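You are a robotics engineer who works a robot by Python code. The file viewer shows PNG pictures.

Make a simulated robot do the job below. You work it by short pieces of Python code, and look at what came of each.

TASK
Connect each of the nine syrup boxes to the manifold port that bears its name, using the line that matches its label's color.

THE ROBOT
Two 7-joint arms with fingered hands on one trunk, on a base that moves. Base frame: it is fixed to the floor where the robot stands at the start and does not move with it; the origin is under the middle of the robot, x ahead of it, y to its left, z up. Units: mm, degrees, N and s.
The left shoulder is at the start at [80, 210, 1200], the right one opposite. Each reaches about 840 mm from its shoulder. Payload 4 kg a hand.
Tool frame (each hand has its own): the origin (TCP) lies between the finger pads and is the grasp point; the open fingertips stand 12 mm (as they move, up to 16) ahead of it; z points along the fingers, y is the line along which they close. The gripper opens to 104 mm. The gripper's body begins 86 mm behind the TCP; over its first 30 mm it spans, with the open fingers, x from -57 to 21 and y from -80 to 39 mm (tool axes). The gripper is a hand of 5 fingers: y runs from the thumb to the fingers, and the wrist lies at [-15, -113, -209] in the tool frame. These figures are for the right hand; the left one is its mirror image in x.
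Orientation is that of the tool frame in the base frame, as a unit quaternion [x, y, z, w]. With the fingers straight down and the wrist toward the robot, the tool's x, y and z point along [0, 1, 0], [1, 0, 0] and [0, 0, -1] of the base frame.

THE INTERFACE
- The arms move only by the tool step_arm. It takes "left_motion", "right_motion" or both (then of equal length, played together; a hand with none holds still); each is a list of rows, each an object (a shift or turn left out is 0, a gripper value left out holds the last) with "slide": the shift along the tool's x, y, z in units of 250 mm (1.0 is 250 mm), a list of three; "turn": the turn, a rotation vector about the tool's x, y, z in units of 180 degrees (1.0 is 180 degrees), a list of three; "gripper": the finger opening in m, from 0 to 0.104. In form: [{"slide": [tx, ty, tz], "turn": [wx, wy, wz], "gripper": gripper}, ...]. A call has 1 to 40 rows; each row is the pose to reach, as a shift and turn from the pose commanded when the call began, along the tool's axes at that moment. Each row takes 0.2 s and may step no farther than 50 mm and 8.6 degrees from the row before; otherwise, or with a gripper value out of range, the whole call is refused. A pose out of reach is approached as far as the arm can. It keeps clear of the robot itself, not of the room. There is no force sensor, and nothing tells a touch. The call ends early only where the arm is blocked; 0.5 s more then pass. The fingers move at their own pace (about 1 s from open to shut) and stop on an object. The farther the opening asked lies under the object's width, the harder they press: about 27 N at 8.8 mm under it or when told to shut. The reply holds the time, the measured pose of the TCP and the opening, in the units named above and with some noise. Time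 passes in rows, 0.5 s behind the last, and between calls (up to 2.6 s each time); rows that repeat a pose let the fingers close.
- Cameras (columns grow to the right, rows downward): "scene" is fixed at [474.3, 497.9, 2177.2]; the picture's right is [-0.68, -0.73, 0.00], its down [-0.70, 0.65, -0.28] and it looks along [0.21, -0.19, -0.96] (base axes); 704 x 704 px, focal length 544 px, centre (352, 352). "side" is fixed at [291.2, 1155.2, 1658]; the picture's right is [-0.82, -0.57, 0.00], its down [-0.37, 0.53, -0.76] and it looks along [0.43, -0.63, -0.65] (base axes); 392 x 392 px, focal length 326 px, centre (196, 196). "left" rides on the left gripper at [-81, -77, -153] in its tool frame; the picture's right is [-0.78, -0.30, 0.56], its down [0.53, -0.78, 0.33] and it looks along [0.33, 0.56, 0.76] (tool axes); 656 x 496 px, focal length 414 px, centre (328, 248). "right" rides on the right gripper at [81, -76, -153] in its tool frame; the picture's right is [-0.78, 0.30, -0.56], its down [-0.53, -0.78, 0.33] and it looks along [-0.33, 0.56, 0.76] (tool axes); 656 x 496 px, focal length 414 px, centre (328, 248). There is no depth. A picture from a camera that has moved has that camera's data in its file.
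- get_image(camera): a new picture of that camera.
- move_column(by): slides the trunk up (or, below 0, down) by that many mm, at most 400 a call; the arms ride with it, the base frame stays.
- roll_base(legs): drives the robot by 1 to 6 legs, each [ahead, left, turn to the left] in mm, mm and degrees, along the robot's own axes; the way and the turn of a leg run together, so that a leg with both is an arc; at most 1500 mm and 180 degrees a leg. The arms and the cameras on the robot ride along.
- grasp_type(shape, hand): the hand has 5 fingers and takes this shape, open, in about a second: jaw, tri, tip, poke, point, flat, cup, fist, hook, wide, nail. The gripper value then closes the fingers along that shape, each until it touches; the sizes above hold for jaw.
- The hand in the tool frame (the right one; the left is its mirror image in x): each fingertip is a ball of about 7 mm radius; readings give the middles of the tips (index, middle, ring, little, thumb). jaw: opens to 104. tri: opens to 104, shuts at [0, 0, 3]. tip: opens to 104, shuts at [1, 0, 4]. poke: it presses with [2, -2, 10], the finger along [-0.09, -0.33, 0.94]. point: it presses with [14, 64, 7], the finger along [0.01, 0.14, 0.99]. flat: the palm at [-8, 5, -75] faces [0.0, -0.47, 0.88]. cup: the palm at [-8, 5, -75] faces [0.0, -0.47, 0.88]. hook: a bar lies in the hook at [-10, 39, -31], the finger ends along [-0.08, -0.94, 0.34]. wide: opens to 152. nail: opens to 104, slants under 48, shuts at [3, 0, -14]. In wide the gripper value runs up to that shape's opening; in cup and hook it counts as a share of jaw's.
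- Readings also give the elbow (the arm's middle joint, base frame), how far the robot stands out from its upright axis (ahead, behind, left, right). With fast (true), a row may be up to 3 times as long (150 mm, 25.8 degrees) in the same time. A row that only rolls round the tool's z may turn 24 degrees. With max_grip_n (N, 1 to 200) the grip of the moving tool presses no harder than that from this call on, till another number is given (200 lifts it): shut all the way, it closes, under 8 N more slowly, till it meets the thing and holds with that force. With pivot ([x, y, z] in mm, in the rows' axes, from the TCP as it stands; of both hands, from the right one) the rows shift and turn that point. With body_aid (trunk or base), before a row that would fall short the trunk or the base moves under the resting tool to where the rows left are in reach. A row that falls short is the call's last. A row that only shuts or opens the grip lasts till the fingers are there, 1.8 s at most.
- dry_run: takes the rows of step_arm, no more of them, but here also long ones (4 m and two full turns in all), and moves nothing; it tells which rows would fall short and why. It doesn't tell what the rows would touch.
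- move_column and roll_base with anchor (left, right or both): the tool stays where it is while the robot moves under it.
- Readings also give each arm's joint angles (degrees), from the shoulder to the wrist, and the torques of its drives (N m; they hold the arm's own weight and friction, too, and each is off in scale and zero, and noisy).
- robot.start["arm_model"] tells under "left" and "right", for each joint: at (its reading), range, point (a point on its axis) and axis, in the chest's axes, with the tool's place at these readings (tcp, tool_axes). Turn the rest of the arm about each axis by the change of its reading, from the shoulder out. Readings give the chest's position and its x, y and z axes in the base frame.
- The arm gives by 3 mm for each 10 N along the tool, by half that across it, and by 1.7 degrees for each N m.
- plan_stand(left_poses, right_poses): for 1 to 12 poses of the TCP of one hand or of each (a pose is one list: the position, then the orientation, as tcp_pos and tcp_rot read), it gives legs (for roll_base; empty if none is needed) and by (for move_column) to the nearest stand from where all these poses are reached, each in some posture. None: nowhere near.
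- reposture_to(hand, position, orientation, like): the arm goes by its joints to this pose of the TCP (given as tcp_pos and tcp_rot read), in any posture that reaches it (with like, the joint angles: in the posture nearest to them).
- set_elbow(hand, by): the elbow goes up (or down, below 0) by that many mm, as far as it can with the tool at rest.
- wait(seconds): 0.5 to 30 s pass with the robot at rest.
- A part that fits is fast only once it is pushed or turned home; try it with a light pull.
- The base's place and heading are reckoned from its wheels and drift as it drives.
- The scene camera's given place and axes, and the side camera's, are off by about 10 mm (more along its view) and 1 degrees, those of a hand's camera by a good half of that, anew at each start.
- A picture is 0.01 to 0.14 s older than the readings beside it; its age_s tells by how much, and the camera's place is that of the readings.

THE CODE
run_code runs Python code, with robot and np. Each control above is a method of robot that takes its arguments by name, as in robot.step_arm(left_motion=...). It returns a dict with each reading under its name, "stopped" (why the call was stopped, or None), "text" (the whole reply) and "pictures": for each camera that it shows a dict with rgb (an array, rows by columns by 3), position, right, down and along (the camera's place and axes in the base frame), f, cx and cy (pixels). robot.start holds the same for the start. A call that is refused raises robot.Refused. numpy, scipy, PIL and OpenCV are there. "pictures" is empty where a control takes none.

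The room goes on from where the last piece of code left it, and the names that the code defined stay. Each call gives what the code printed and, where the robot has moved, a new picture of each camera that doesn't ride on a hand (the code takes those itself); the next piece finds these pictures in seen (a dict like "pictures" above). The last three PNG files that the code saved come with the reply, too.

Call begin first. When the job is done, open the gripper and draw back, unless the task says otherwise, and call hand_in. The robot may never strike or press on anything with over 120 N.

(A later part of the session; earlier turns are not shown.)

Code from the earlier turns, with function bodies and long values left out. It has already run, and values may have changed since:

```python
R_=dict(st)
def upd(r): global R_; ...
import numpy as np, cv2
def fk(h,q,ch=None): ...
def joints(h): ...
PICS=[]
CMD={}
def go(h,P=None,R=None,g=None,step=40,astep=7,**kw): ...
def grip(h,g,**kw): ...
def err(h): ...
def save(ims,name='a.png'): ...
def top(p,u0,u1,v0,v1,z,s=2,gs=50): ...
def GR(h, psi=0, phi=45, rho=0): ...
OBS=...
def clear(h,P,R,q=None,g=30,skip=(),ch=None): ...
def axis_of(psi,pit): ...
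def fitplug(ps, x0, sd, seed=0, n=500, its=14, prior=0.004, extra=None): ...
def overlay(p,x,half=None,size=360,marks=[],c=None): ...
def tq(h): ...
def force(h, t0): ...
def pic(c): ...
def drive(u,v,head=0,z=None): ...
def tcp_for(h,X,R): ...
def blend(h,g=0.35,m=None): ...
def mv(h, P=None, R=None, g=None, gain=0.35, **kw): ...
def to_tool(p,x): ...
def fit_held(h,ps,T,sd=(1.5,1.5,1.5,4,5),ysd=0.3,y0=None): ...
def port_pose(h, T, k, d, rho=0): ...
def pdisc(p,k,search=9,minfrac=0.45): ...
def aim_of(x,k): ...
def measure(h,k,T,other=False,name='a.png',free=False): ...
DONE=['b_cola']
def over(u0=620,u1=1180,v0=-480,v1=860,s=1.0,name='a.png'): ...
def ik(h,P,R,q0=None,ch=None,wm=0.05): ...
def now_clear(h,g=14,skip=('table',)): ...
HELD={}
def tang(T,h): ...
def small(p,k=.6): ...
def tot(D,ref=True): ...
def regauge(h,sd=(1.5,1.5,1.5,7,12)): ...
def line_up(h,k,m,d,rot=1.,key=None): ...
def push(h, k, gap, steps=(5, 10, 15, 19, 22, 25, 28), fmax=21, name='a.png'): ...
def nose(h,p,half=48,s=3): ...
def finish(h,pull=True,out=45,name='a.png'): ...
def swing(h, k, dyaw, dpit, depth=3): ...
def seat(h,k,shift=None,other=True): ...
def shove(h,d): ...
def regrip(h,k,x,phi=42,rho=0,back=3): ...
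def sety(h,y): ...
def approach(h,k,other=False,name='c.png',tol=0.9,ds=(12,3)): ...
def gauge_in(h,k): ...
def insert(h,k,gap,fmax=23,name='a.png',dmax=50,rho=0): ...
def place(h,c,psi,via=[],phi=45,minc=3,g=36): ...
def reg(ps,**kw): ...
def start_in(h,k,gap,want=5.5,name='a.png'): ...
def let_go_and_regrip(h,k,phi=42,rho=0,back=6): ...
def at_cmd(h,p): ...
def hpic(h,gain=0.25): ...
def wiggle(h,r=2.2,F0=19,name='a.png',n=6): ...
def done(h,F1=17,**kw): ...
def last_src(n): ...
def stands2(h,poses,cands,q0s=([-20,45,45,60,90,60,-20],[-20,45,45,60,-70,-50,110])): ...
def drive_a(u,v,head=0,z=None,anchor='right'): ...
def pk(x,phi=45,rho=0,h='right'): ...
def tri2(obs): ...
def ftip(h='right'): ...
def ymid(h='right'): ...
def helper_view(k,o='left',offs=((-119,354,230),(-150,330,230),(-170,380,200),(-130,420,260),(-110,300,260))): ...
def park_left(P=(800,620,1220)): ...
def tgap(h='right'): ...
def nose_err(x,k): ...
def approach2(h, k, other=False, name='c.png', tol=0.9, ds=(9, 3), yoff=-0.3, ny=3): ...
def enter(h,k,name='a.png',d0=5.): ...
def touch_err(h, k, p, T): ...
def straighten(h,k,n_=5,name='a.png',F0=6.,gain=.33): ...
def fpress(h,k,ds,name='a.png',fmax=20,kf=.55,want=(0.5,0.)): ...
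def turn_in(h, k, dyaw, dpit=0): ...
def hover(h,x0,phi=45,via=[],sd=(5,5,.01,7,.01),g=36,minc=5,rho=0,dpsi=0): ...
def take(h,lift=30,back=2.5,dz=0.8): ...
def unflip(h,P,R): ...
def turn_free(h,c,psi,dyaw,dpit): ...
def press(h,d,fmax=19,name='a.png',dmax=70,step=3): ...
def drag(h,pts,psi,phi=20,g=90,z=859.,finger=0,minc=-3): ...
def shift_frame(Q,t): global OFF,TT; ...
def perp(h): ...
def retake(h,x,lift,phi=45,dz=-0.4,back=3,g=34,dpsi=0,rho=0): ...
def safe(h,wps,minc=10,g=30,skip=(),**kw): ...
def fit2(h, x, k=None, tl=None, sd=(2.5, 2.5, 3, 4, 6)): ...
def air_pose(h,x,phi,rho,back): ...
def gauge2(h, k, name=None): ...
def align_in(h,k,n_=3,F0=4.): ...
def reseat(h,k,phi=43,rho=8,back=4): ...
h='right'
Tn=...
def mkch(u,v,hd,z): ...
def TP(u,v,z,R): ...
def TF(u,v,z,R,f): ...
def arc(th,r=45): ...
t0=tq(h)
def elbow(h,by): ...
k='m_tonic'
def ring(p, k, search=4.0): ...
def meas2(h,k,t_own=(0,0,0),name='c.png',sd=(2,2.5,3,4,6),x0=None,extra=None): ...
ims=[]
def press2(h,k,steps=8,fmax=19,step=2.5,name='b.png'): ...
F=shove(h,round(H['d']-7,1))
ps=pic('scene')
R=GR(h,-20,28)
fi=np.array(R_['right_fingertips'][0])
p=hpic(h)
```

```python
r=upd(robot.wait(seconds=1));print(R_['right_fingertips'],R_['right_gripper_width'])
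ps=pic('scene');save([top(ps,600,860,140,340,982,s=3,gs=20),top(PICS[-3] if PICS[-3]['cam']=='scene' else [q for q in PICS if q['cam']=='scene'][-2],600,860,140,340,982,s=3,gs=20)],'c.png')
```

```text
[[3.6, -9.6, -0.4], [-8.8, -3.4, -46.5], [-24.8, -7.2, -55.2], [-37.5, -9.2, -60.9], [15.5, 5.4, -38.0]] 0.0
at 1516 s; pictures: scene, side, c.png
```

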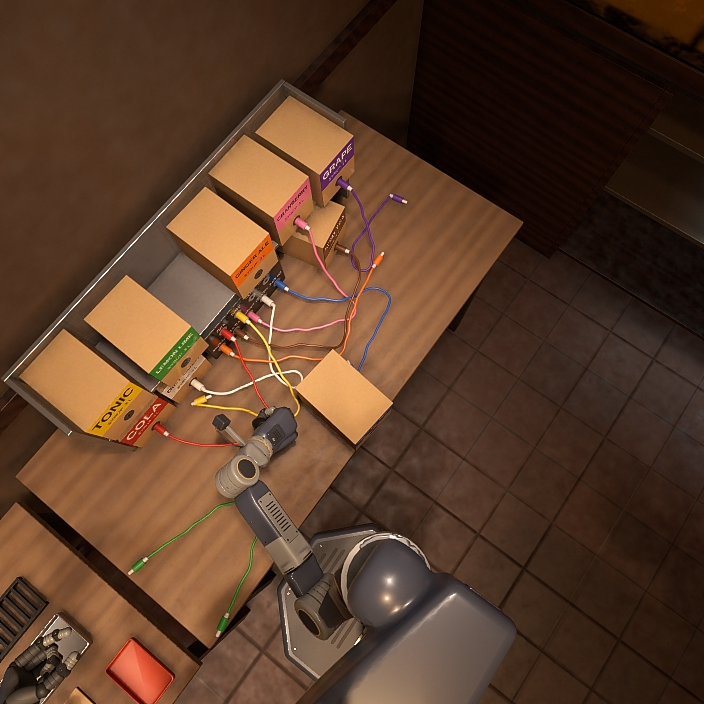

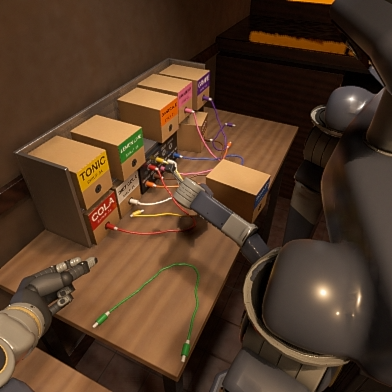

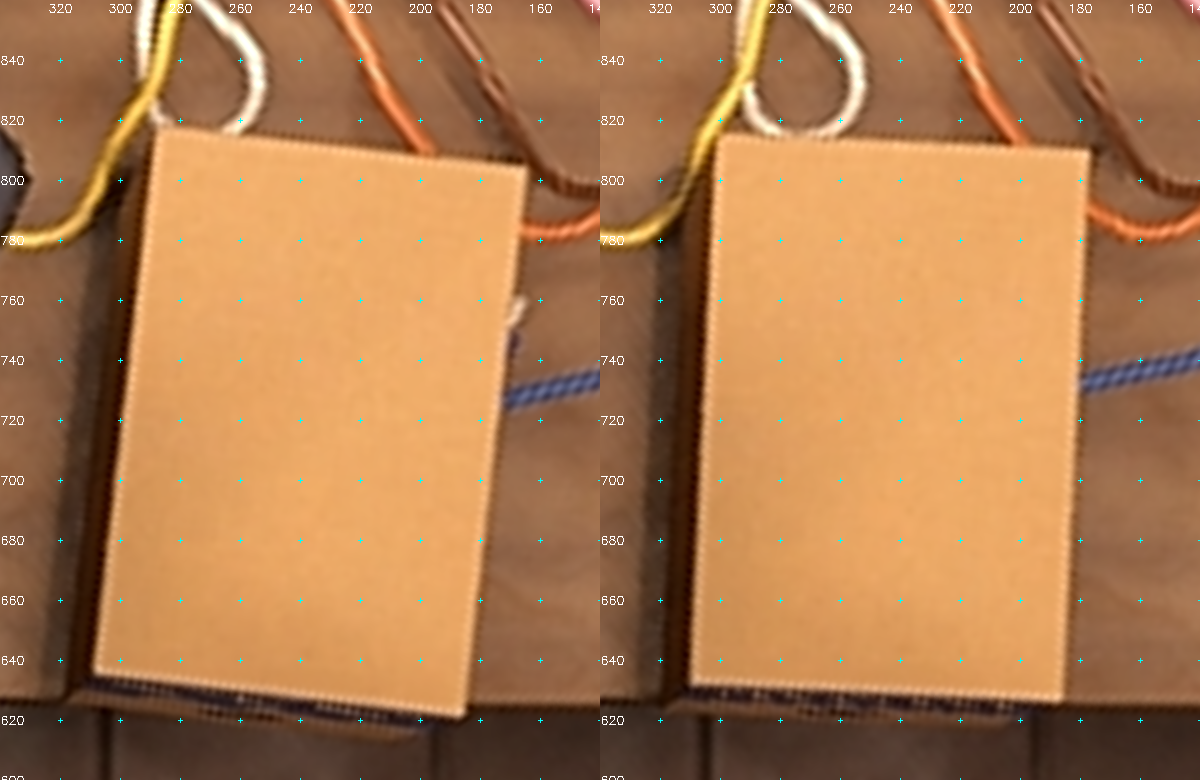

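```python
OBS['sour']=((720,236,916),(95,62,66),-6.8)
fi=np.array(R_['right_fingertips'][0]);R=GR(h,-20,28)
for uv in((830,332),(765,345)): print(clear(h,TF(*uv,859.5,R,fi),R,None,10,skip=('table',)))
safe(h,[(TF(830,333,878,R,fi),R)],minc=3,g=4,step=12);blend(h,.5);p0=hpic(h);t0=tq(h);print(R_['right_fingertips'][0])
go(h,TF(830,333,859.5,R,fi),R,step=4);F=force(h,t0);print('down',F,err(h)[0]);ims=[]
if F[2]>-9:
    for uv in((805,336),(785,340),(765,345)):
        go(h,TF(*uv,859.5,R,fi),R,step=4);print(force(h,t0),R_['right_fingertips'][0]);ims.append(top(pic('scene'),720,1060,280,560,858,s=1.5))
save(ims,'c.png')
```

```text
(-7.3, 'sour', 5)
(-2.1, 'sour', 5)
check right clear (-6.3, 'sour', 5, array([823.9, 325. , 876. ])) margin 38 ikerr 0.0 qend [-65.7  14.5  77.4  92.  124.1  77.5 -69. ]
Traceback (most recent call last):
  File "code283", line 4, in <module>
    safe(h,[(TF(830,333,878,R,fi),R)],minc=3,g=4,step=12);blend(h,.5);p0=hpic(h);t0=tq(h);print(R_['right_fingertips'][0])
    ~~~~^^^^^^^^^^^^^^^^^^^^^^^^^^^^^^^^^^^^^^^^^^^^^^^^^
RuntimeError: path not clear
at 1516 s; pictures: none, as the robot has not moved
```

```python
R=GR(h,-22,28,-15)
for uv in((832,334),(765,350)): print(clear(h,TF(*uv,859.5,R,fi),R,None,10,skip=('table',)),clear(h,TF(*uv,859.5,R,fi)+[0,0,20],R,None,0))
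safe(h,[(TF(838,342,905,R,fi),R),(TF(832,334,878,R,fi),R)],minc=3,g=4,step=12);blend(h,.5);p0=hpic(h);t0=tq(h);print(R_['right_fingertips'][0])
go(h,TF(832,334,859.5,R,fi),R,step=4);F=force(h,t0);print('down',F,err(h)[0]);ims=[]
if F[2]>-9:
    for uv in((805,338),(785,344),(765,350)):
        go(h,TF(*uv,859.5,R,fi),R,step=4);print(force(h,t0),R_['right_fingertips'][0]);ims.append(top(pic('scene'),720,1060,280,560,858,s=1.5))
save(ims,'c.png')
```

```text
(7.9, 'sour', 5) (7.9, 'sour', 5)
(15.9, 'sour', 5) (15.9, 'sour', 5)
check right clear (7.9, 'sour', 5, array([825.6, 326. , 878.5])) margin 32 ikerr 0.0 qend [-58.3  16.3  64.3  81.3 107.2  82.8 -60.6]
[3.6, -9.6, -0.4]
down [ 0.1 -0.3 -0.2] [0.2 0.9 0. ]
[ 1.6 -3.1 -1.8] [5.2, -7.0, 0.0]
[-0.3 -4.  -3.4] [2.0, 0.7, 3.0]
[-3.8 -1.  -5.5] [2.3, -1.0, 2.9]
at 1526 s; pictures: scene, side, c.png
```

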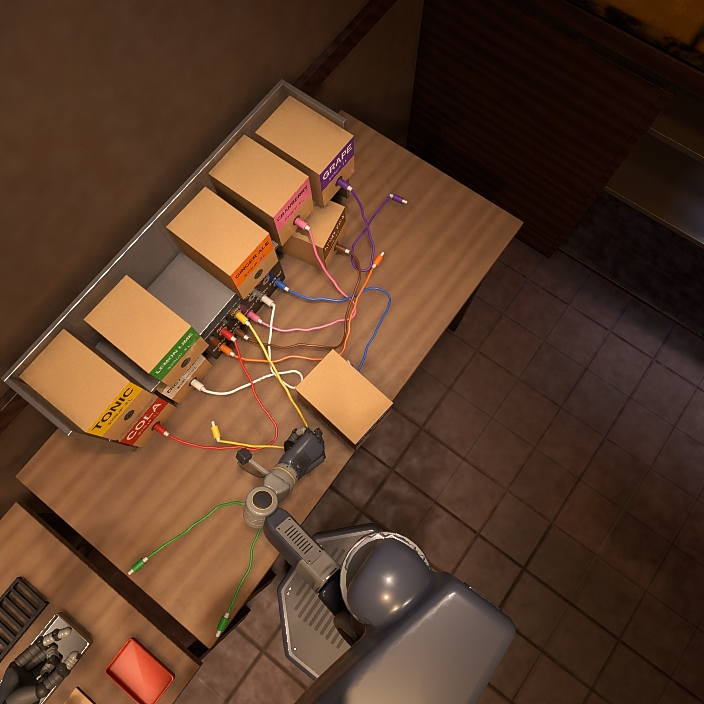

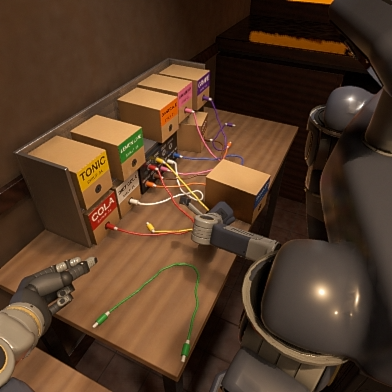

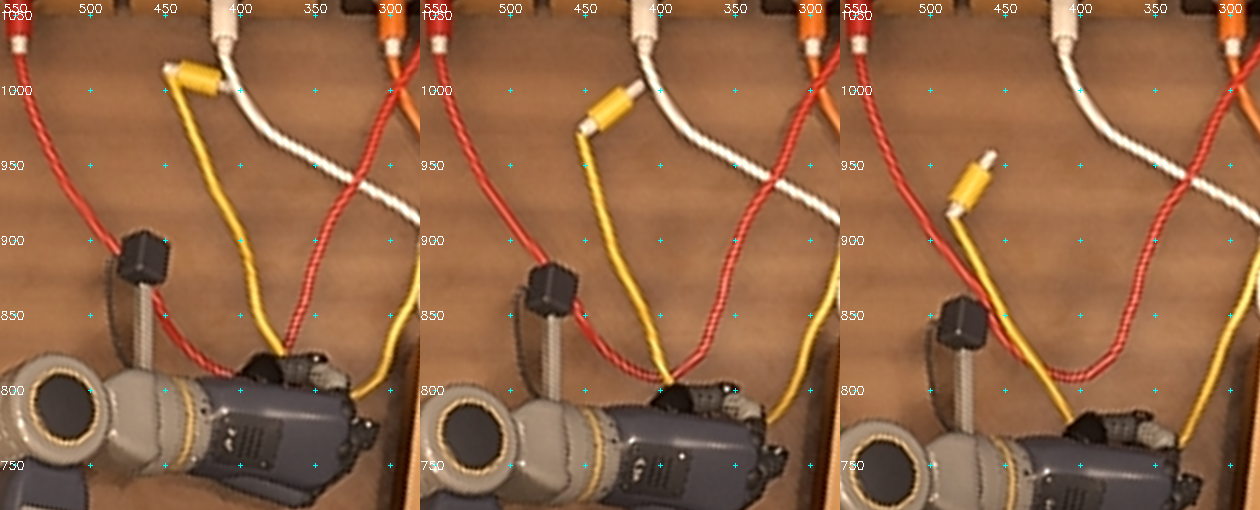

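```python
go(h,CMD[h][0]+[6,2,6],step=3);go(h,CMD[h][0]+[6,12,50],step=10);blend(h,.5)
safe(h,[(np.array([880,500,990.]),GR(h,-25,42))],minc=10,g=10);blend(h,.5);print(now_clear(h,104))
upd(robot.grasp_type(shape='tip',hand=h));grip(h,34);print(ftip())
p=hpic(h);x,s=fitplug([p],[937,473,858,-33,0],(10,10,.01,15,.01));print(x,s,joints(h))
save([overlay(p,x),top(p,860,1020,400,560,858,s=3,gs=20)],'b.png')
```

```text
check right clear (60.8, 'sour', 5, array([792.3, 384.9, 931. ])) margin 21 ikerr 0.0 qend [-70.5  40.4  64.2  82.5  91.2  88.2 -48.1]
(134.3, 'rack', 2)
(array([ 1.5, 21.7,  3.9]), array([ -0.6, -24.2,   2.6]), 33.4)
[938.3 503.  858.  -55.3   0. ] 0.2637406980531702 [-74.6  47.9  75.5  82.8  82.4  80.8 -47.7]
at 1533 s; pictures: scene, side, b.png
```

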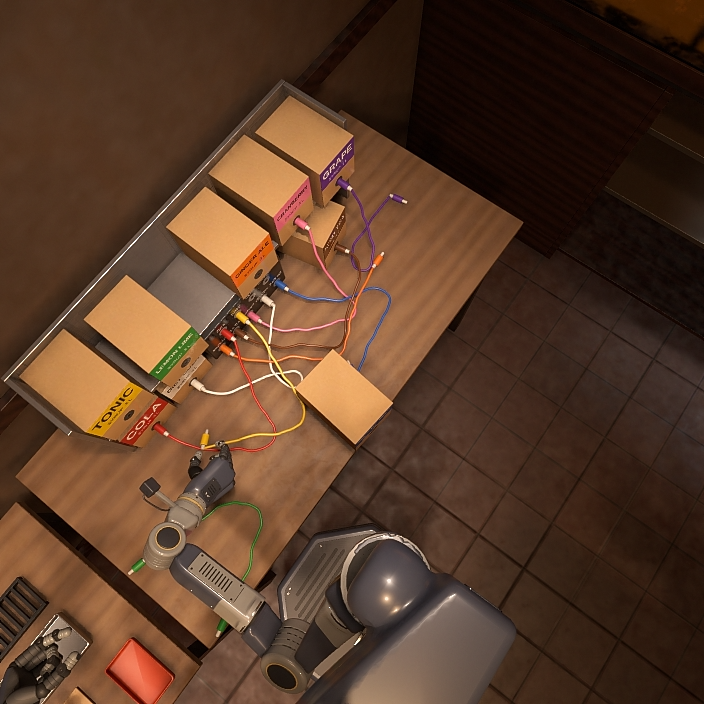

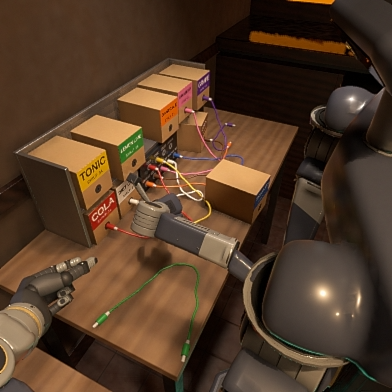

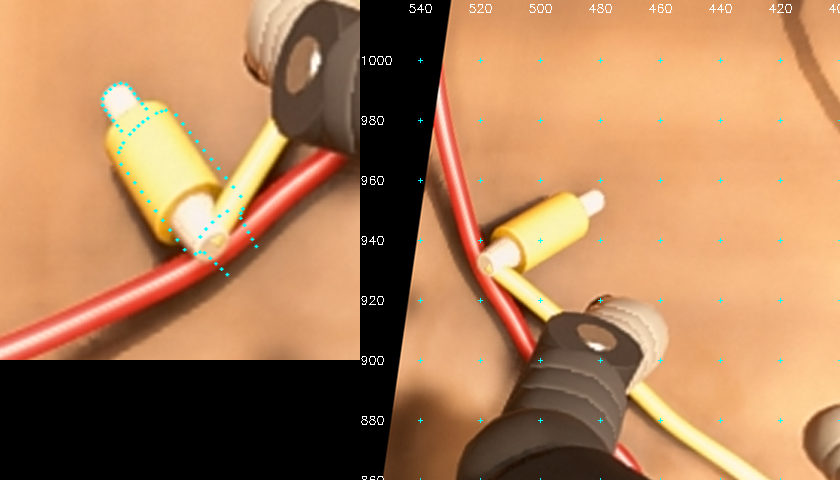

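```python
xy=np.array([943,499,858.])
def ikb(h,P,R,ch,q0s=([-20,45,45,60,90,60,-20],[-60,50,80,70,80,70,-40],[-20,45,45,60,-70,-50,110])):
    out=[ik(h,P,R,q0,ch) for q0 in q0s[:2]];out.sort(key=lambda t:(t[1]>1,-t[2] if t[1]<=1 else t[1]));return out[0]
poses=[(tcp_for(h,xy,GR(h,a,45)),GR(h,a,45)) for a in(-59,-50)]+[port_pose(h,Tn,'b_tonic',22),port_pose(h,Tn,'b_tonic',-16)]
for P,R in poses: print(P,clear(h,P,R,None,14,skip=('table',)))
for st in [(370,665,1.8,1300),(370,720,0,1300),(370,780,0,1300),(370,780,0,1240),(350,840,0,1300),(350,840,0,1240),(360,780,-10,1280),(360,780,12,1280)]:
    out=[]
    for P,R in poses:
        q,e,m=ikb(h,P,R,mkch(*st));out.append('%4.1f/%3d'%(e,m))
    print(st,' | '.join(out))
```

```text
[941.5 501.4 859.4] (41.4, 'wallL', 19)
[941.2 501.2 859.4] (55.2, 'wallL', 19)
[ 996.5  545.  1042.2] (40.2, 'tonic', 0)
[1034.5  544.6 1042.2] (2.2, 'tonic', 0)
(370, 665, 1.8, 1300) 20.6/  0 |  6.3/  0 |  0.0/ 45 |  0.0/ 52
(370, 720, 0, 1300) 13.3/  0 |  0.2/  5 |  0.0/ 47 |  0.0/ 54
(370, 780, 0, 1300)  4.4/  0 |  0.0/ 20 |  0.0/ 53 |  0.0/ 59
(370, 780, 0, 1240)  0.0/ 21 |  0.0/ 29 |  0.0/ 54 |  0.0/ 59
(350, 840, 0, 1300)  8.9/  0 |  0.1/ 14 |  0.0/ 54 |  0.0/ 61
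(350, 840, 0, 1240)  0.1/ 15 |  0.0/ 33 |  0.0/ 55 |  0.0/ 60
(360, 780, -10, 1280) 24.0/  0 |  8.4/  0 |  0.0/ 50 |  0.0/ 57
(360, 780, 12, 1280)  0.0/ 26 |  0.0/ 34 |  0.0/ 52 |  0.0/ 59
at 1533 s; pictures: none, as the robot has not moved
```

```python
def stand_clear(st):
    ch=mkch(*st);out={}
    for hh in('left','right'):
        q=joints(hh);P,R,pts=fk(hh,q,ch);out[hh]=(clear(hh,P,R,q,40,ch=ch),np.round(P),np.round(pts[3]))
    return out
safe('left',[(np.array([760,800,1300.]),CMD['left'][1])],minc=20);blend('left',.5)
safe(h,[(np.array([860,400,1070.]),GR(h,-15,42))],minc=20);blend(h,.5)
st=(355,780,5,1240);sc=stand_clear(st);print(sc)
if min(v[0][0] for v in sc.values())>30:
    drive(*st)
    safe(h,[(np.array([890,430,1020.]),GR(h,0,42))],minc=15);blend(h,.6)
    p=hpic(h);print(reg([p],search=22),joints(h));save([p],'a.png')
```

```text
check left clear (150.6, 'tower', 25, array([ 790.3,  844.9, 1224.8])) margin 30 ikerr 0.0 qend [ 72.6  74.2 -56.  112.8 118.6 -73.3  84. ]
check right clear (118.7, 'sour', 1, array([ 860.,  400., 1070.])) margin 32 ikerr 0.0 qend [-66.8  35.6  65.8 110.4 104.3  81.  -82.8]
{'left': ((126.2, 'tower', 17), array([ 728.,  936., 1242.]), array([ 446., 1286., 1168.])), 'right': ((148.0, 'table', 1), array([ 855.,  544., 1014.]), array([ 478.,  791., 1030.]))}
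chest [ 356.9  780.9 1239.9] 5.3
check right clear (98.4, 'table', 21, array([ 890.,  430., 1020.])) margin 31 ikerr 0.0 qend [ -40.4   36.5   67.4  113.1  133.3   68.5 -116.9]
register [-1.4 -1.9 -0.6 -0.4] n 3 res med 0.5 max 0.6 []
[-1.4 -1.9 -0.6 -0.4] [ -45.6   45.7   77.   114.1  129.2   62.  -123.7]
at 1541 s; pictures: scene, side, a.png
```

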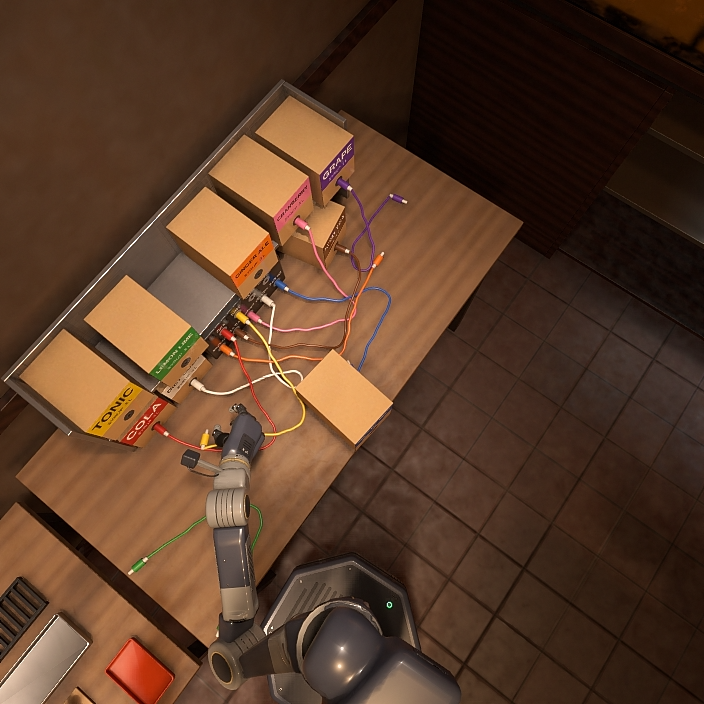

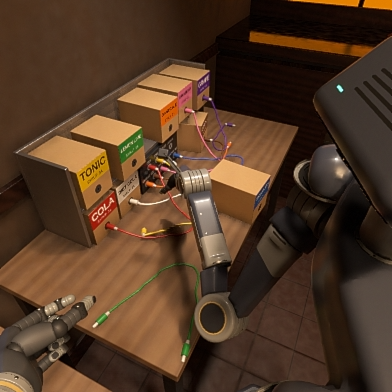

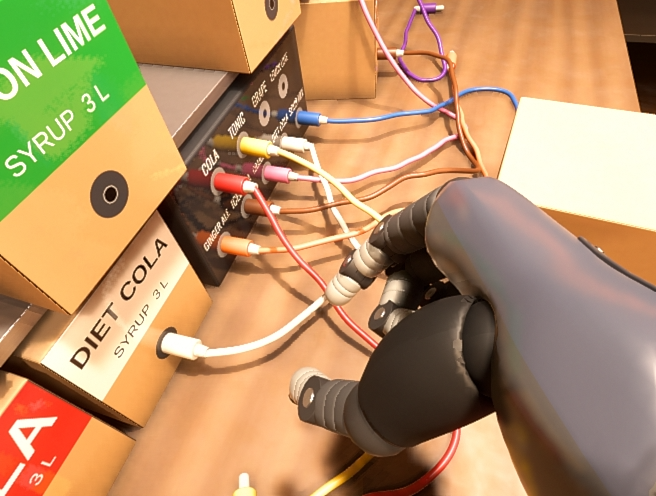

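```python
ok=hover(h,(942,499,858,-58),45,via=[(np.array([915,500,960.]),GR(h,-40,45))],g=26,sd=(4,4,.01,6,.01),dpsi=3);print(ok,joints(h),fk(h,joints(h))[2][3])
```

```text
check right clear (35.2, 'table', 1, array([928.7, 520. , 901.4])) margin 18 ikerr 0.0 qend [-31.1  52.   53.3  47.1  86.1  97.2 -20.8]
first fit [940.2 507.  858.  -57.5  -0. ] 0.15860348569679644
False [-34.6  57.8  70.5  47.4  71.4  90.4 -19.7] [ 635.7  754.8 1074.7]
at 1545 s; pictures: scene, side, a.png
```

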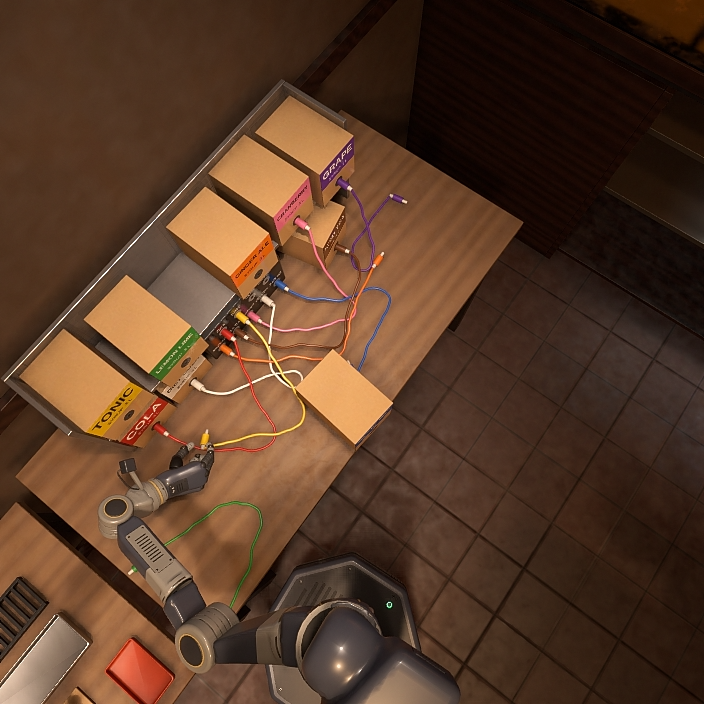

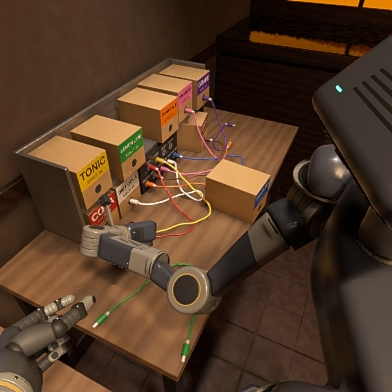

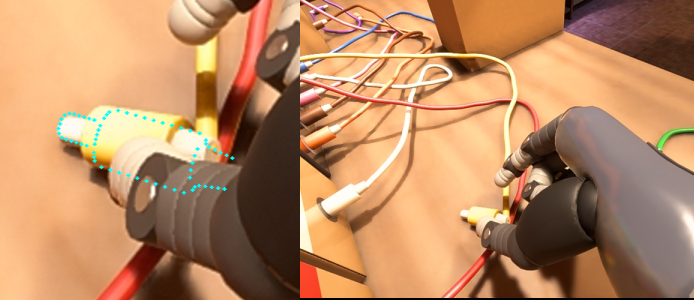

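```python
R=CMD[h][1];a=axis_of(-58,0);lf=np.array([-a[1],a[0],0]);c0=np.array([942,501,860.])
mv(h,tcp_for(h,c0,R)-a*32+lf*8+[0,0,36],R,step=10);pa=hpic(h)
R2=GR(h,-35,45,12);safe(h,[(tcp_for(h,c0,R2)-axis_of(-35,0)*42+lf*10+[0,0,36],R2)],minc=10,g=26);blend(h,.5);pb=hpic(h)
x,s=fitplug([pa,pb],[942,501,860,-58,-6],(4,4,3,6,8));print(x,s)
for p_ in(pa,pb): print(fitplug([p_],x,(3,3,.01,4,6)))
save([overlay(pa,x,size=450),overlay(pb,x,size=450)],'b.png')
```

```text
check right clear (27.2, 'table', 1, array([913.6, 531.8, 897.4])) margin 33 ikerr 0.0 qend [-53.   41.2  69.4  80.1  98.4  75.9 -41.7]
[943.  502.9 861.3 -58.4 -17. ] 0.25477701038165523
(array([942.8, 503. , 861.3, -57.8, -14.6]), 0.20343014047021954)
(array([943.2, 502.9, 861.3, -58.1, -17. ]), 0.30233202650388835)
at 1547 s; pictures: scene, side, b.png
```

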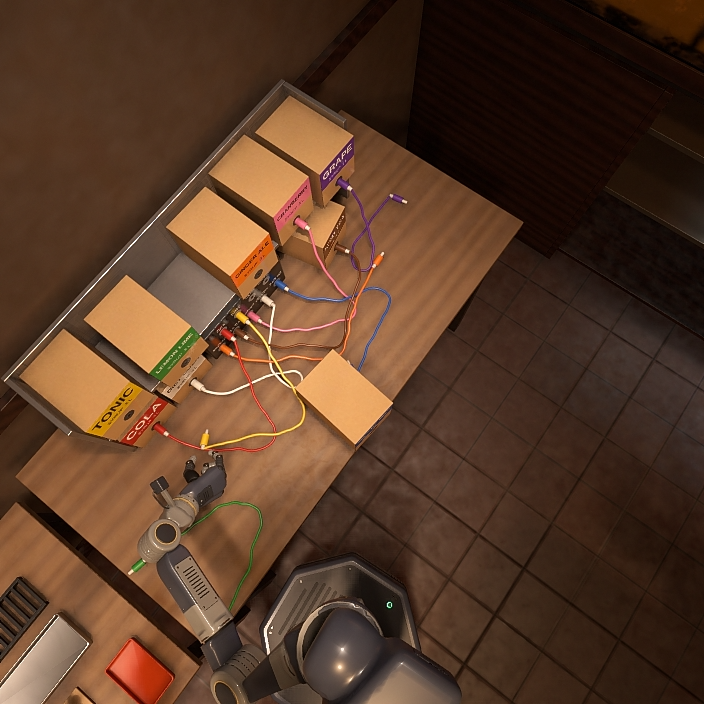

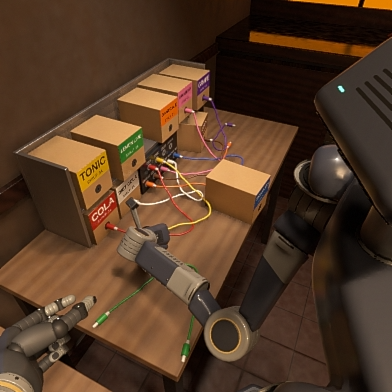

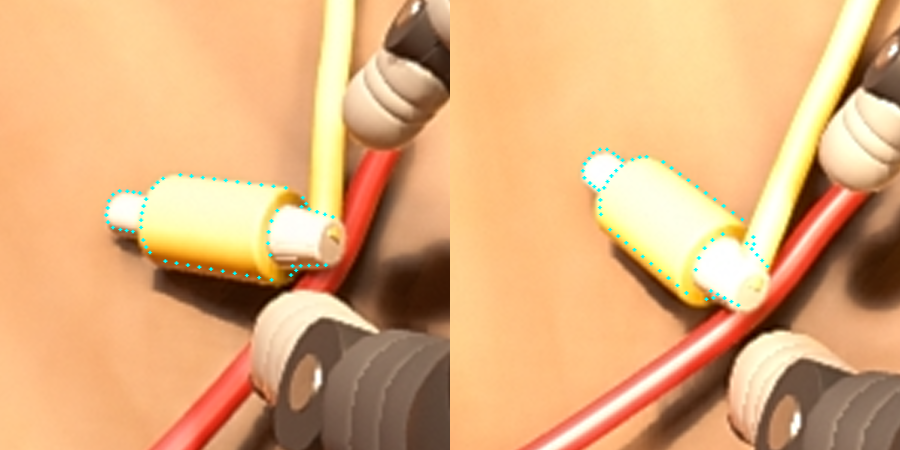

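```python
R=GR(h,-55,37);xg=x.copy();P=tcp_for(h,xg[:3]-axis_of(xg[3],xg[4])*1.5,R);print(P,ik(h,P,R)[1:])
safe(h,[(P-axis_of(-55,0)*4+[0,0,22],R)],minc=8,g=26,step=12,astep=4);blend(h,.5);p1=hpic(h);x1,s1=fitplug([p1],xg,(2,2,.3,3,3));print(x1,s1)
xg=(xg+x1)/2;P=tcp_for(h,xg[:3]-axis_of(xg[3],xg[4])*1.5,R)
mv(h,P+[0,0,8],R,step=5);t0=tq(h);go(h,P,R,step=3);print(force(h,t0),err(h)[0]);p2=pic(h);x2,s2=fitplug([p2],xg,(2,2,1.5,4,6));print(x2,s2,to_tool(p2,x2))
save([overlay(p1,x1,size=400),overlay(p2,x2,size=400),small(p2)],'b.png')
```

```text
[940.7 506.3 863.6] (0.03023427719308179, 24.34950275873699)
check right clear (20.0, 'table', 1, array([938.4, 509.6, 885.6])) margin 22 ikerr 0.0 qend [-27.4  58.7  65.6  41.7  78.9  92.6 -24.9]
[941.4 503.8 861.3 -58.  -16.9] 0.24823243323672853
[-1.5  0.8  0.8] [-0.8 -1.4  0.6]
[944.1 503.2 861.8 -60.8  -8.3] 0.2708554869517684 (array([ 4.1, -2.9,  3.3]), array([0.7, 0.1, 0.7]))
at 1550 s; pictures: scene, side, b.png
```

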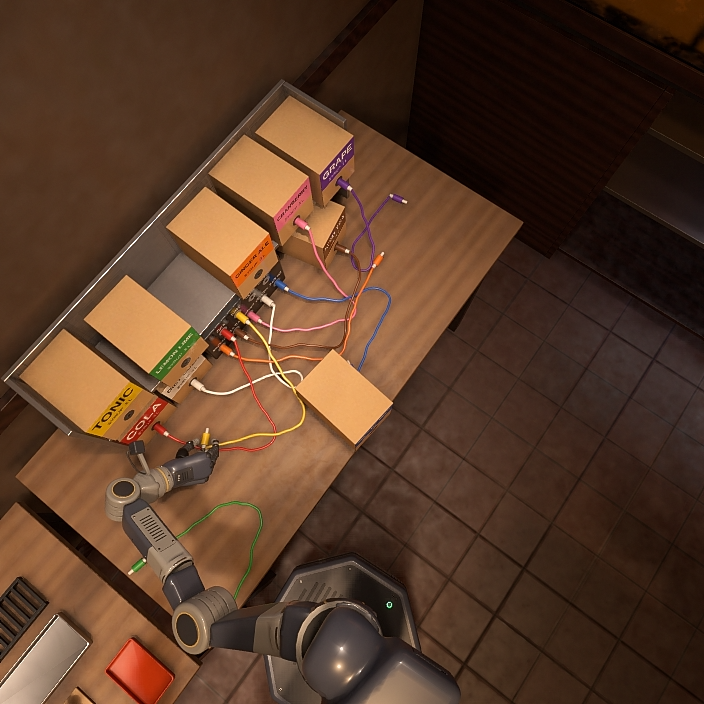

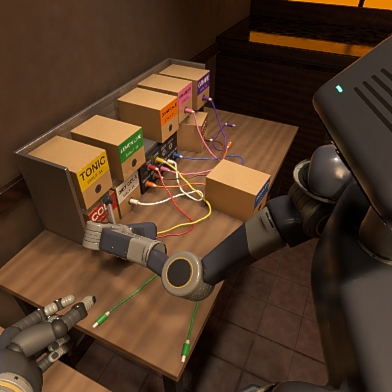

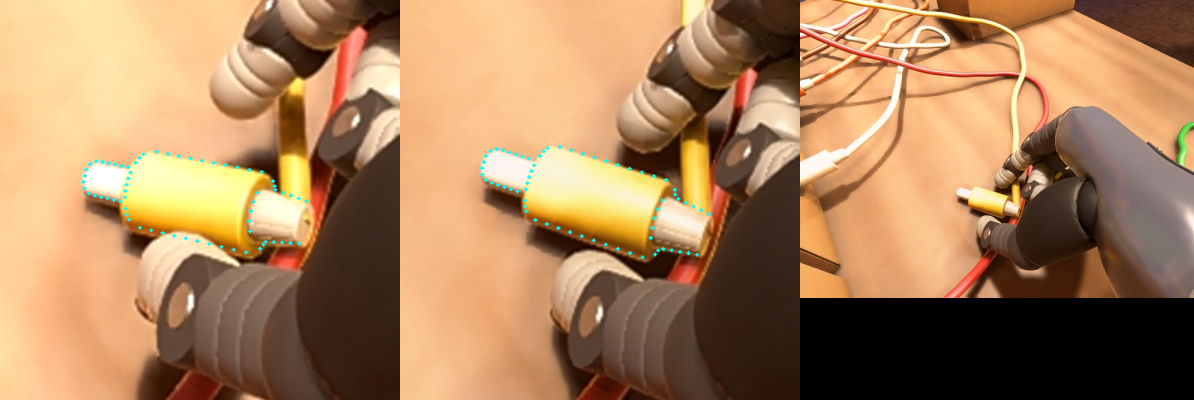

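```python
x2b,s2=fitplug([p2],np.r_[x2[:2],860,x2[3:]],(2,2,.01,3,4));print(x2b,s2,to_tool(p2,x2b))
lf=np.array([-np.sin(np.radians(-55)),np.cos(np.radians(-55)),0])
go(h,CMD[h][0]+lf*1.5+[0,0,-1.],step=3);grip(h,0);print(tgap(h),ftip())
pb=pic(h);xb,s=fitplug([pb],x2b,(2,2,.5,5,6));T=to_tool(pb,xb);T=(np.array([T[0][0],ymid(h)-.3,T[0][2]]),T[1])
if 22.5<tgap(h)<28:
    mv(h,CMD[h][0]+[0,0,22],step=8);pc=hpic(h);xc,s,T=fit_held(h,[pc],T,sd=(1.5,1.5,1.5,6,6));HELD[h]=dict(T=T,y=ymid(h)-.3);print(T[0],tang(T,h),s,tgap(h),perp(h),ftip())
    save([overlay(pb,xb,size=400),overlay(pc,xc,size=400),small(pc)],'b.png')
```

```text
[943.9 502.5 860.  -59.1  -4. ] 0.2573131541577234 (array([ 3.4, -2.3,  5. ]), array([0.8, 0.1, 0.7]))
24.6 (array([ 1.4, 12.7,  4.5]), array([  2.3, -11.9,   3.3]), 7.6)
[3.3 0.2 3.3] (51.4, 0.8) 0.22352601736297645 24.799999999999997 -2.199920674871767 (array([ 1.4, 12.7,  4.5]), array([  0.2, -12.1,   2.9]), 6.7)
at 1553 s; pictures: scene, side, b.png
```

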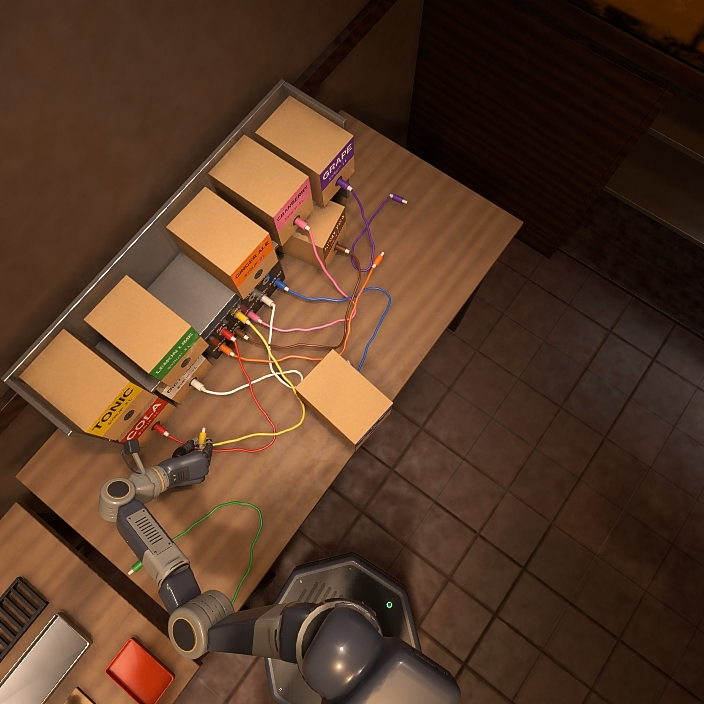

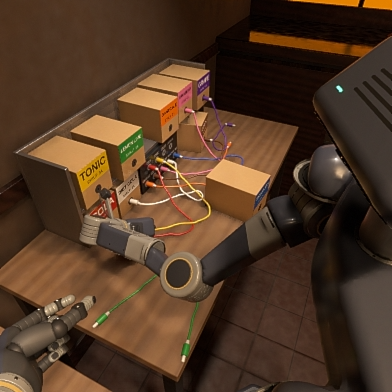

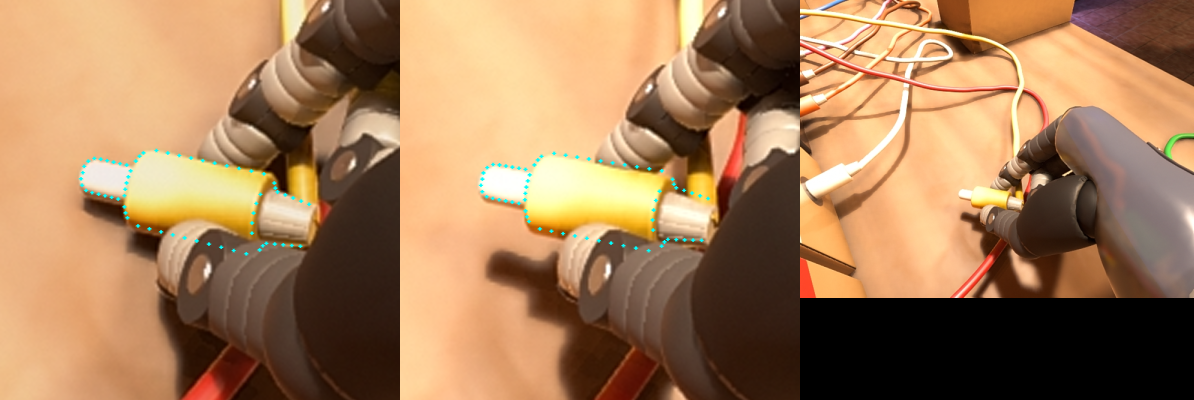

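```python
ims=[]
for P,psi,ph in [((925,530,905),-35,45),((915,560,905),-5,48)]:
    safe(h,[(np.array(P,float),GR(h,psi,ph))],g=14,step=10,astep=4,minc=10);blend(h,.3)
    sety(h,ymid(h)-.3);o,p=regauge(h);ims.append(o);print('gap %.1f perp %.1f'%(tgap(h),perp(h)),ftip(),joints(h))
save(ims+[small(p)],'b.png')
```

```text
check right clear (29.0, 'table', 1, array([932.9, 518.9, 895.1])) margin 31 ikerr 0.0 qend [-48.   44.5  65.4  69.6  85.9  79.5 -40.1]
gauge T [ 2.7 -0.1  4.7] (50.8, 1.9) score 0.26 w 6.7 x [928.9 526.9 903.2 -37.   -5.9]
gap 24.8 perp -0.9 (array([ 1.4, 12.7,  4.5]), array([  0.2, -12.1,   2.9]), 6.7) [-50.4  49.4  74.5  69.8  78.2  74.6 -39.6]
check right clear (38.4, 'table', 1, array([921.4, 539.9, 904.7])) margin 39 ikerr 0.0 qend [-67.7  21.8  68.5  93.1 112.6  65.7 -60.3]
gauge T [2.2 0.  4.9] (50.2, 0.2) score 0.31 w 6.7 x [921.  558.9 903.3  -5.3  -2.3]
gap 24.8 perp -0.3 (array([ 1.4, 12.7,  4.5]), array([  0.2, -12.1,   2.9]), 6.7) [-73.1  34.1  85.1  93.4 103.   54.1 -65.3]
at 1557 s; pictures: scene, side, b.png
```

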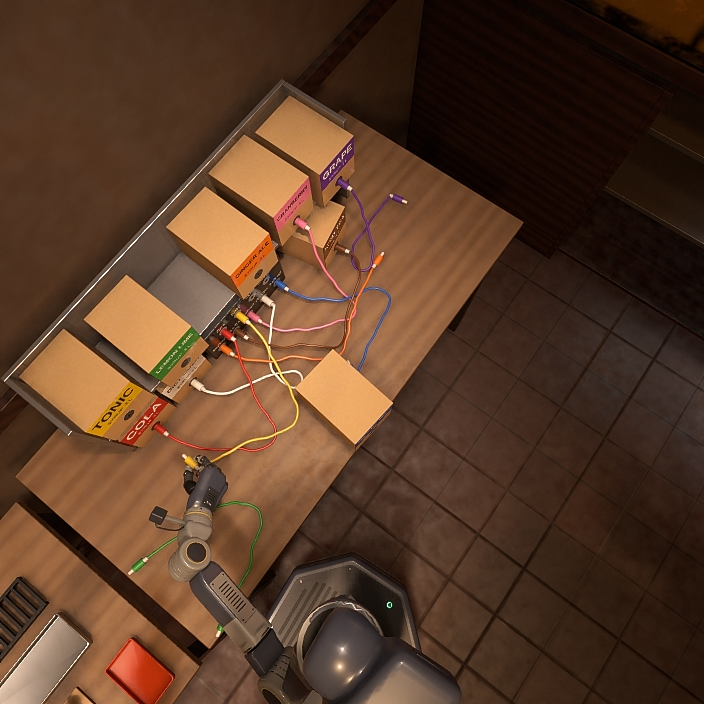

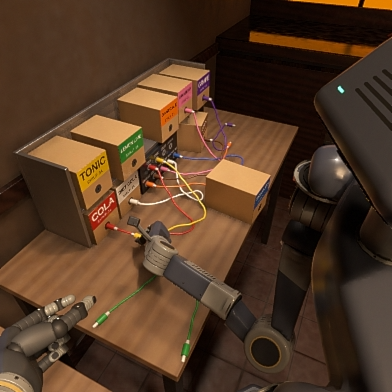

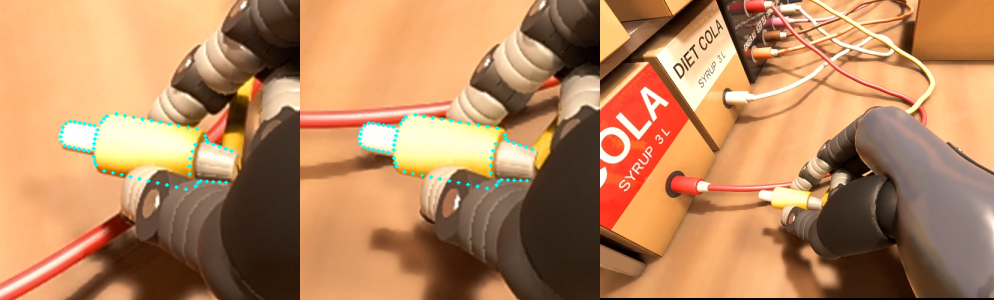

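```python
k='b_tonic';T=HELD[h]['T'];P,R=port_pose(h,T,k,24)
safe(h,[(np.array([940,550,985.]),R),(P+[-15,0,-5],R),(P,R)],g=14,step=10,astep=3,minc=10);blend(h,.5);print(joints(h))
o,p=regauge(h);print('gap %.1f perp %.1f'%(tgap(h),perp(h)))
hv=helper_view(k);print(hv)
sety(h,ymid(h)-.3);m=measure(h,k,HELD[h]['T'],hv,'c.png');print(tang(m['T'],h),tgap(h))
```

```text
check right clear (42.5, 'tonic', 0, array([ 994.6,  545. , 1042.3])) margin 38 ikerr 0.0 qend [-41.6  42.9  50.7  92.5 114.9  65.2 -86.9]
[-50.   53.6  67.6  93.3 105.9  54.4 -92.5]
gauge T [2.5 0.1 4.5] (50.4, -0.5) score 0.3 w 6.7 x [ 999.4  544.3 1042.3    0.2   -0.2]
gap 24.8 perp -0.8
check left clear (83.5, 'tower', 23, array([ 887.2,  858.2, 1195. ])) margin 39 ikerr 0.0 qend [ 28.2  70.4 -67.5  77.8  98.9 -54.   75. ]
True
own: shift [-0.1 -3.2  1.4] tip-port [-24.7  -3.3   2.9] yaw 0.8 pitch 0.0 score 0.30 T [2.6 0.1 4.4] frac 1.00
two: shift [ 0.4 -0.5  1. ] tip-port [-24.8  -3.2   3.5] yaw 1.0 pitch 0.7 score 0.27 T [2.7 0.  4.1]
(50.1, -0.7) 24.799999999999997
at 1563 s; pictures: scene, side, c.png
```

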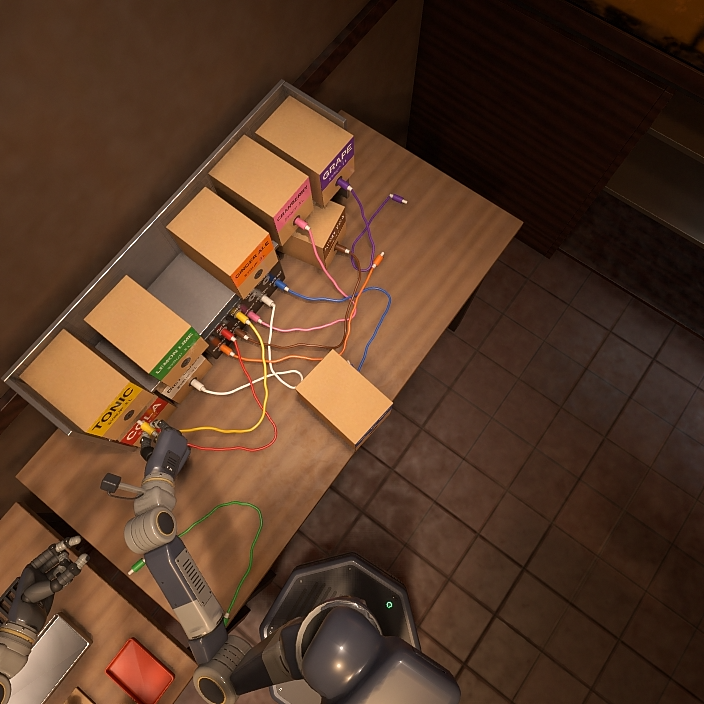

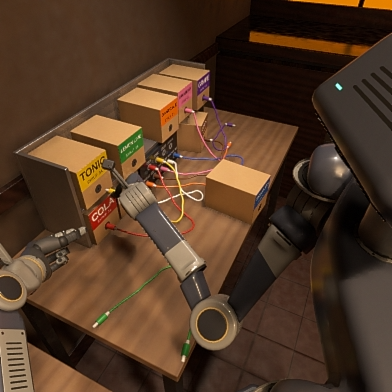

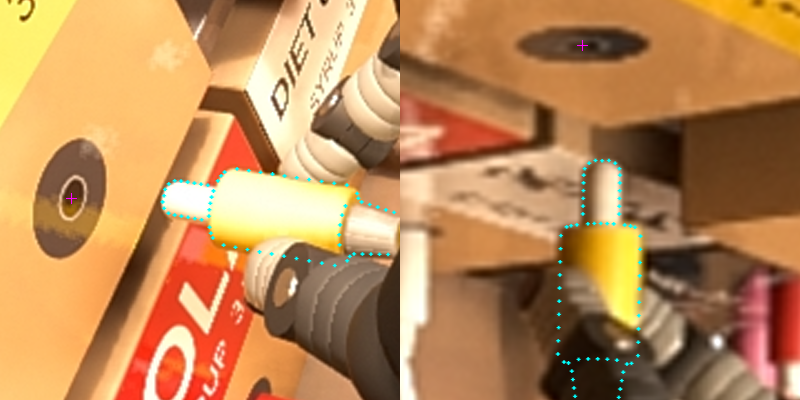

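```python
e=approach(h,k,other=True,ds=(12,3),tol=.75)
if np.hypot(e[1],e[2])<1.1: home=insert(h,k,-e[0],fmax=19)
```

```text
own: shift [ 0.  -3.3  1.5] tip-port [-24.8  -3.2   3. ] yaw 1.1 pitch -0.3 score 0.29 T [2.7 0.1 4.3] frac 1.00
two: shift [ 0.4 -0.5  1. ] tip-port [-24.8  -3.2   3.4] yaw 1.1 pitch 0.5 score 0.26 T [2.6 0.1 4.2]
own: shift [ 0.2 -2.2  1.2] tip-port [-12.    0.7  -1.3] yaw 0.4 pitch -0.8 score 0.28 T [2.5 0.1 4.5] frac 1.00
two: shift [ 0.6 -0.3  0.8] tip-port [-12.3   0.9  -0.3] yaw -0.4 pitch -0.0 score 0.26 T [ 2.7 -0.6  3.8]
own: shift [ 0.5 -2.   1.3] tip-port [-1.2 -0.1 -0.4] yaw -0.9 pitch 0.8 score 0.28 T [ 2.7 -0.   5.2] frac 0.90
two: shift [ 0.5 -0.5  1. ] tip-port [-1.6  0.   0.3] yaw -1.0 pitch 1.0 score 0.24 T [ 2.9 -0.2  4.5]
clear (20.7, 'tonic', 0)
cmd 4 adv 1.4 F [ 4.  -1.1 -0. ]
      depth 1.9 (off 1.1 px) yaw -1.1 pitch -0.3 s 0.26 T [2.6 0.  5.1]
cmd 7 adv 4.5 F [ 4.6 -0.   0.4]
      depth 2.1 (off 1.1 px) yaw -4.2 pitch -3.1 s 0.24 T [2.3 0.1 4.6]
cmd 10 adv 8.4 F [5.8 0.3 0.9]
      depth 6.4 (off 0.8 px) yaw -3.2 pitch -3.0 s 0.24 T [2.6 0.  4.6]
   turned 4.2 clear (8.2, 'tonic', 0)
cmd 11 adv 8.7 F [3.8 0.8 0.1]
      depth 6.6 (off 1.9 px) yaw -0.2 pitch -4.4 s 0.22 T [ 2.2 -0.1  4.1]
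cmd 14 adv 9.3 F [10.9 -1.  -0.4]
      depth 6.6 (off 2.1 px) yaw -0.2 pitch -4.6 s 0.22 T [ 2.  -0.1  3.8]
cmd 17 adv 10.6 F [14.2  0.3 -0. ]
      depth 6.6 (off 2.4 px) yaw -0.3 pitch -6.9 s 0.22 T [ 1.4 -0.2  3.4]
cmd 20 adv 11.3 F [22.2 -1.2  0.3]
      depth 6.4 (off 2.5 px) yaw 0.0 pitch -7.0 s 0.22 T [ 0.7 -0.2  2.8]
NOT home bias [ 0.   1.  -0.4] gap 24.9
at 1570 s; pictures: scene, side, c.png, a.png
```

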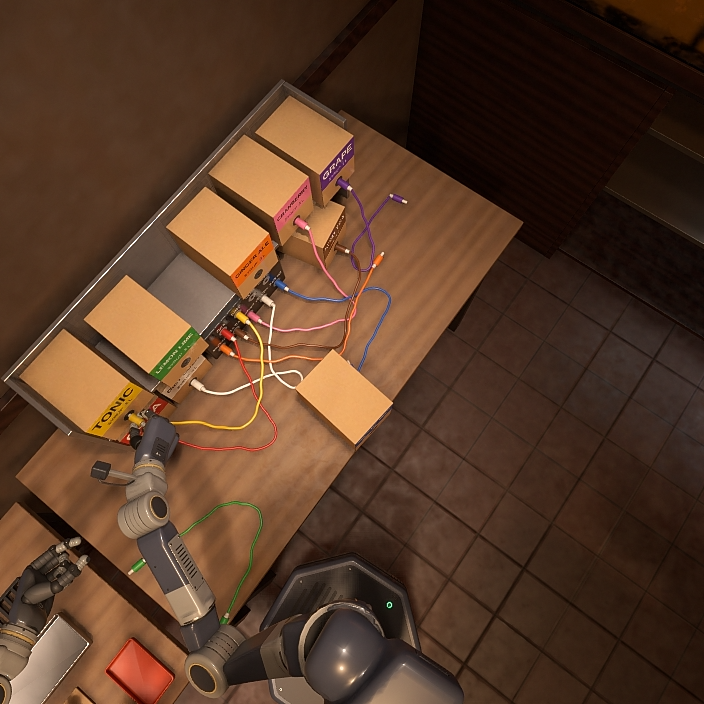

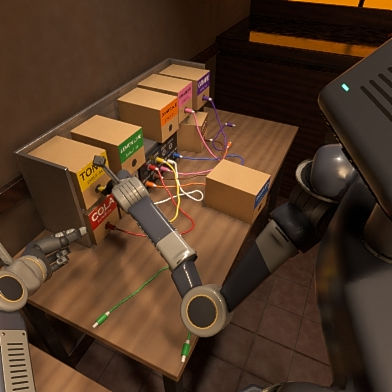

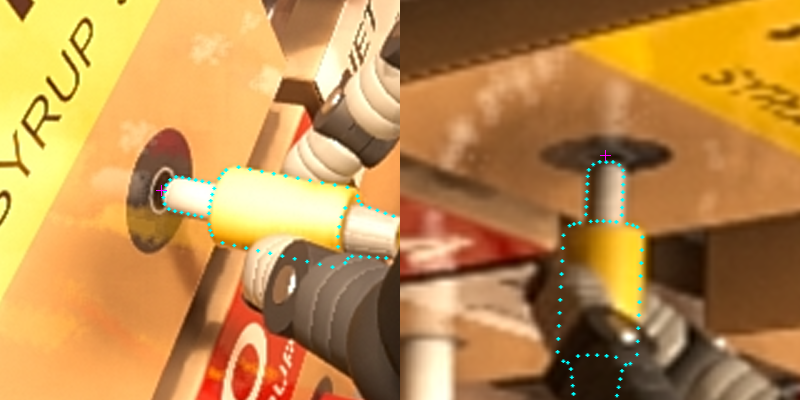

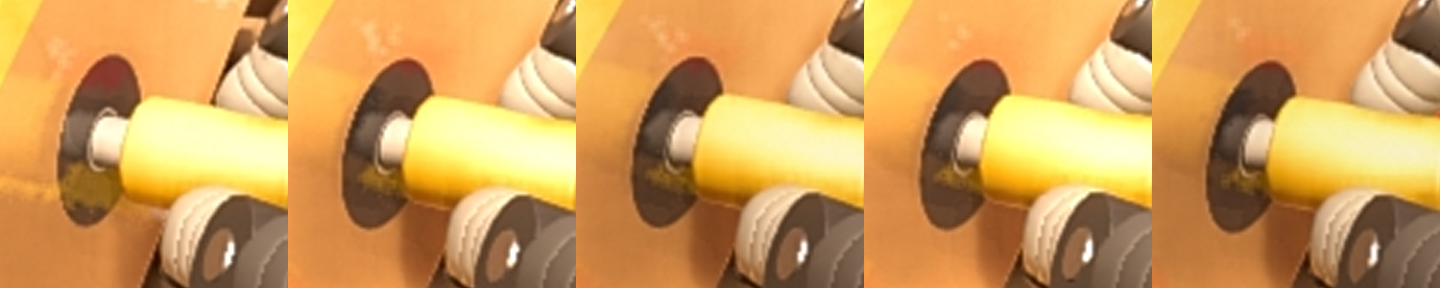

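```python
H=HELD[h];H['bias']=H['bias']*0;H['P0']=H['Pb'].copy();F=shove(h,12);g=gauge2(h,k,'b.png');print(ftip())
```

```text
cmd 12 adv 10.5 F [ 2.5  2.1 -0.3]
gauge2 depth 8.6 yaw 2.9 pitch -1.1 s 0.20 left port True
(array([ 1.4, 12.7,  4.5]), array([ -1. , -11.4,   3.1]), 6.6)
at 1571 s; pictures: scene, side, b.png
```

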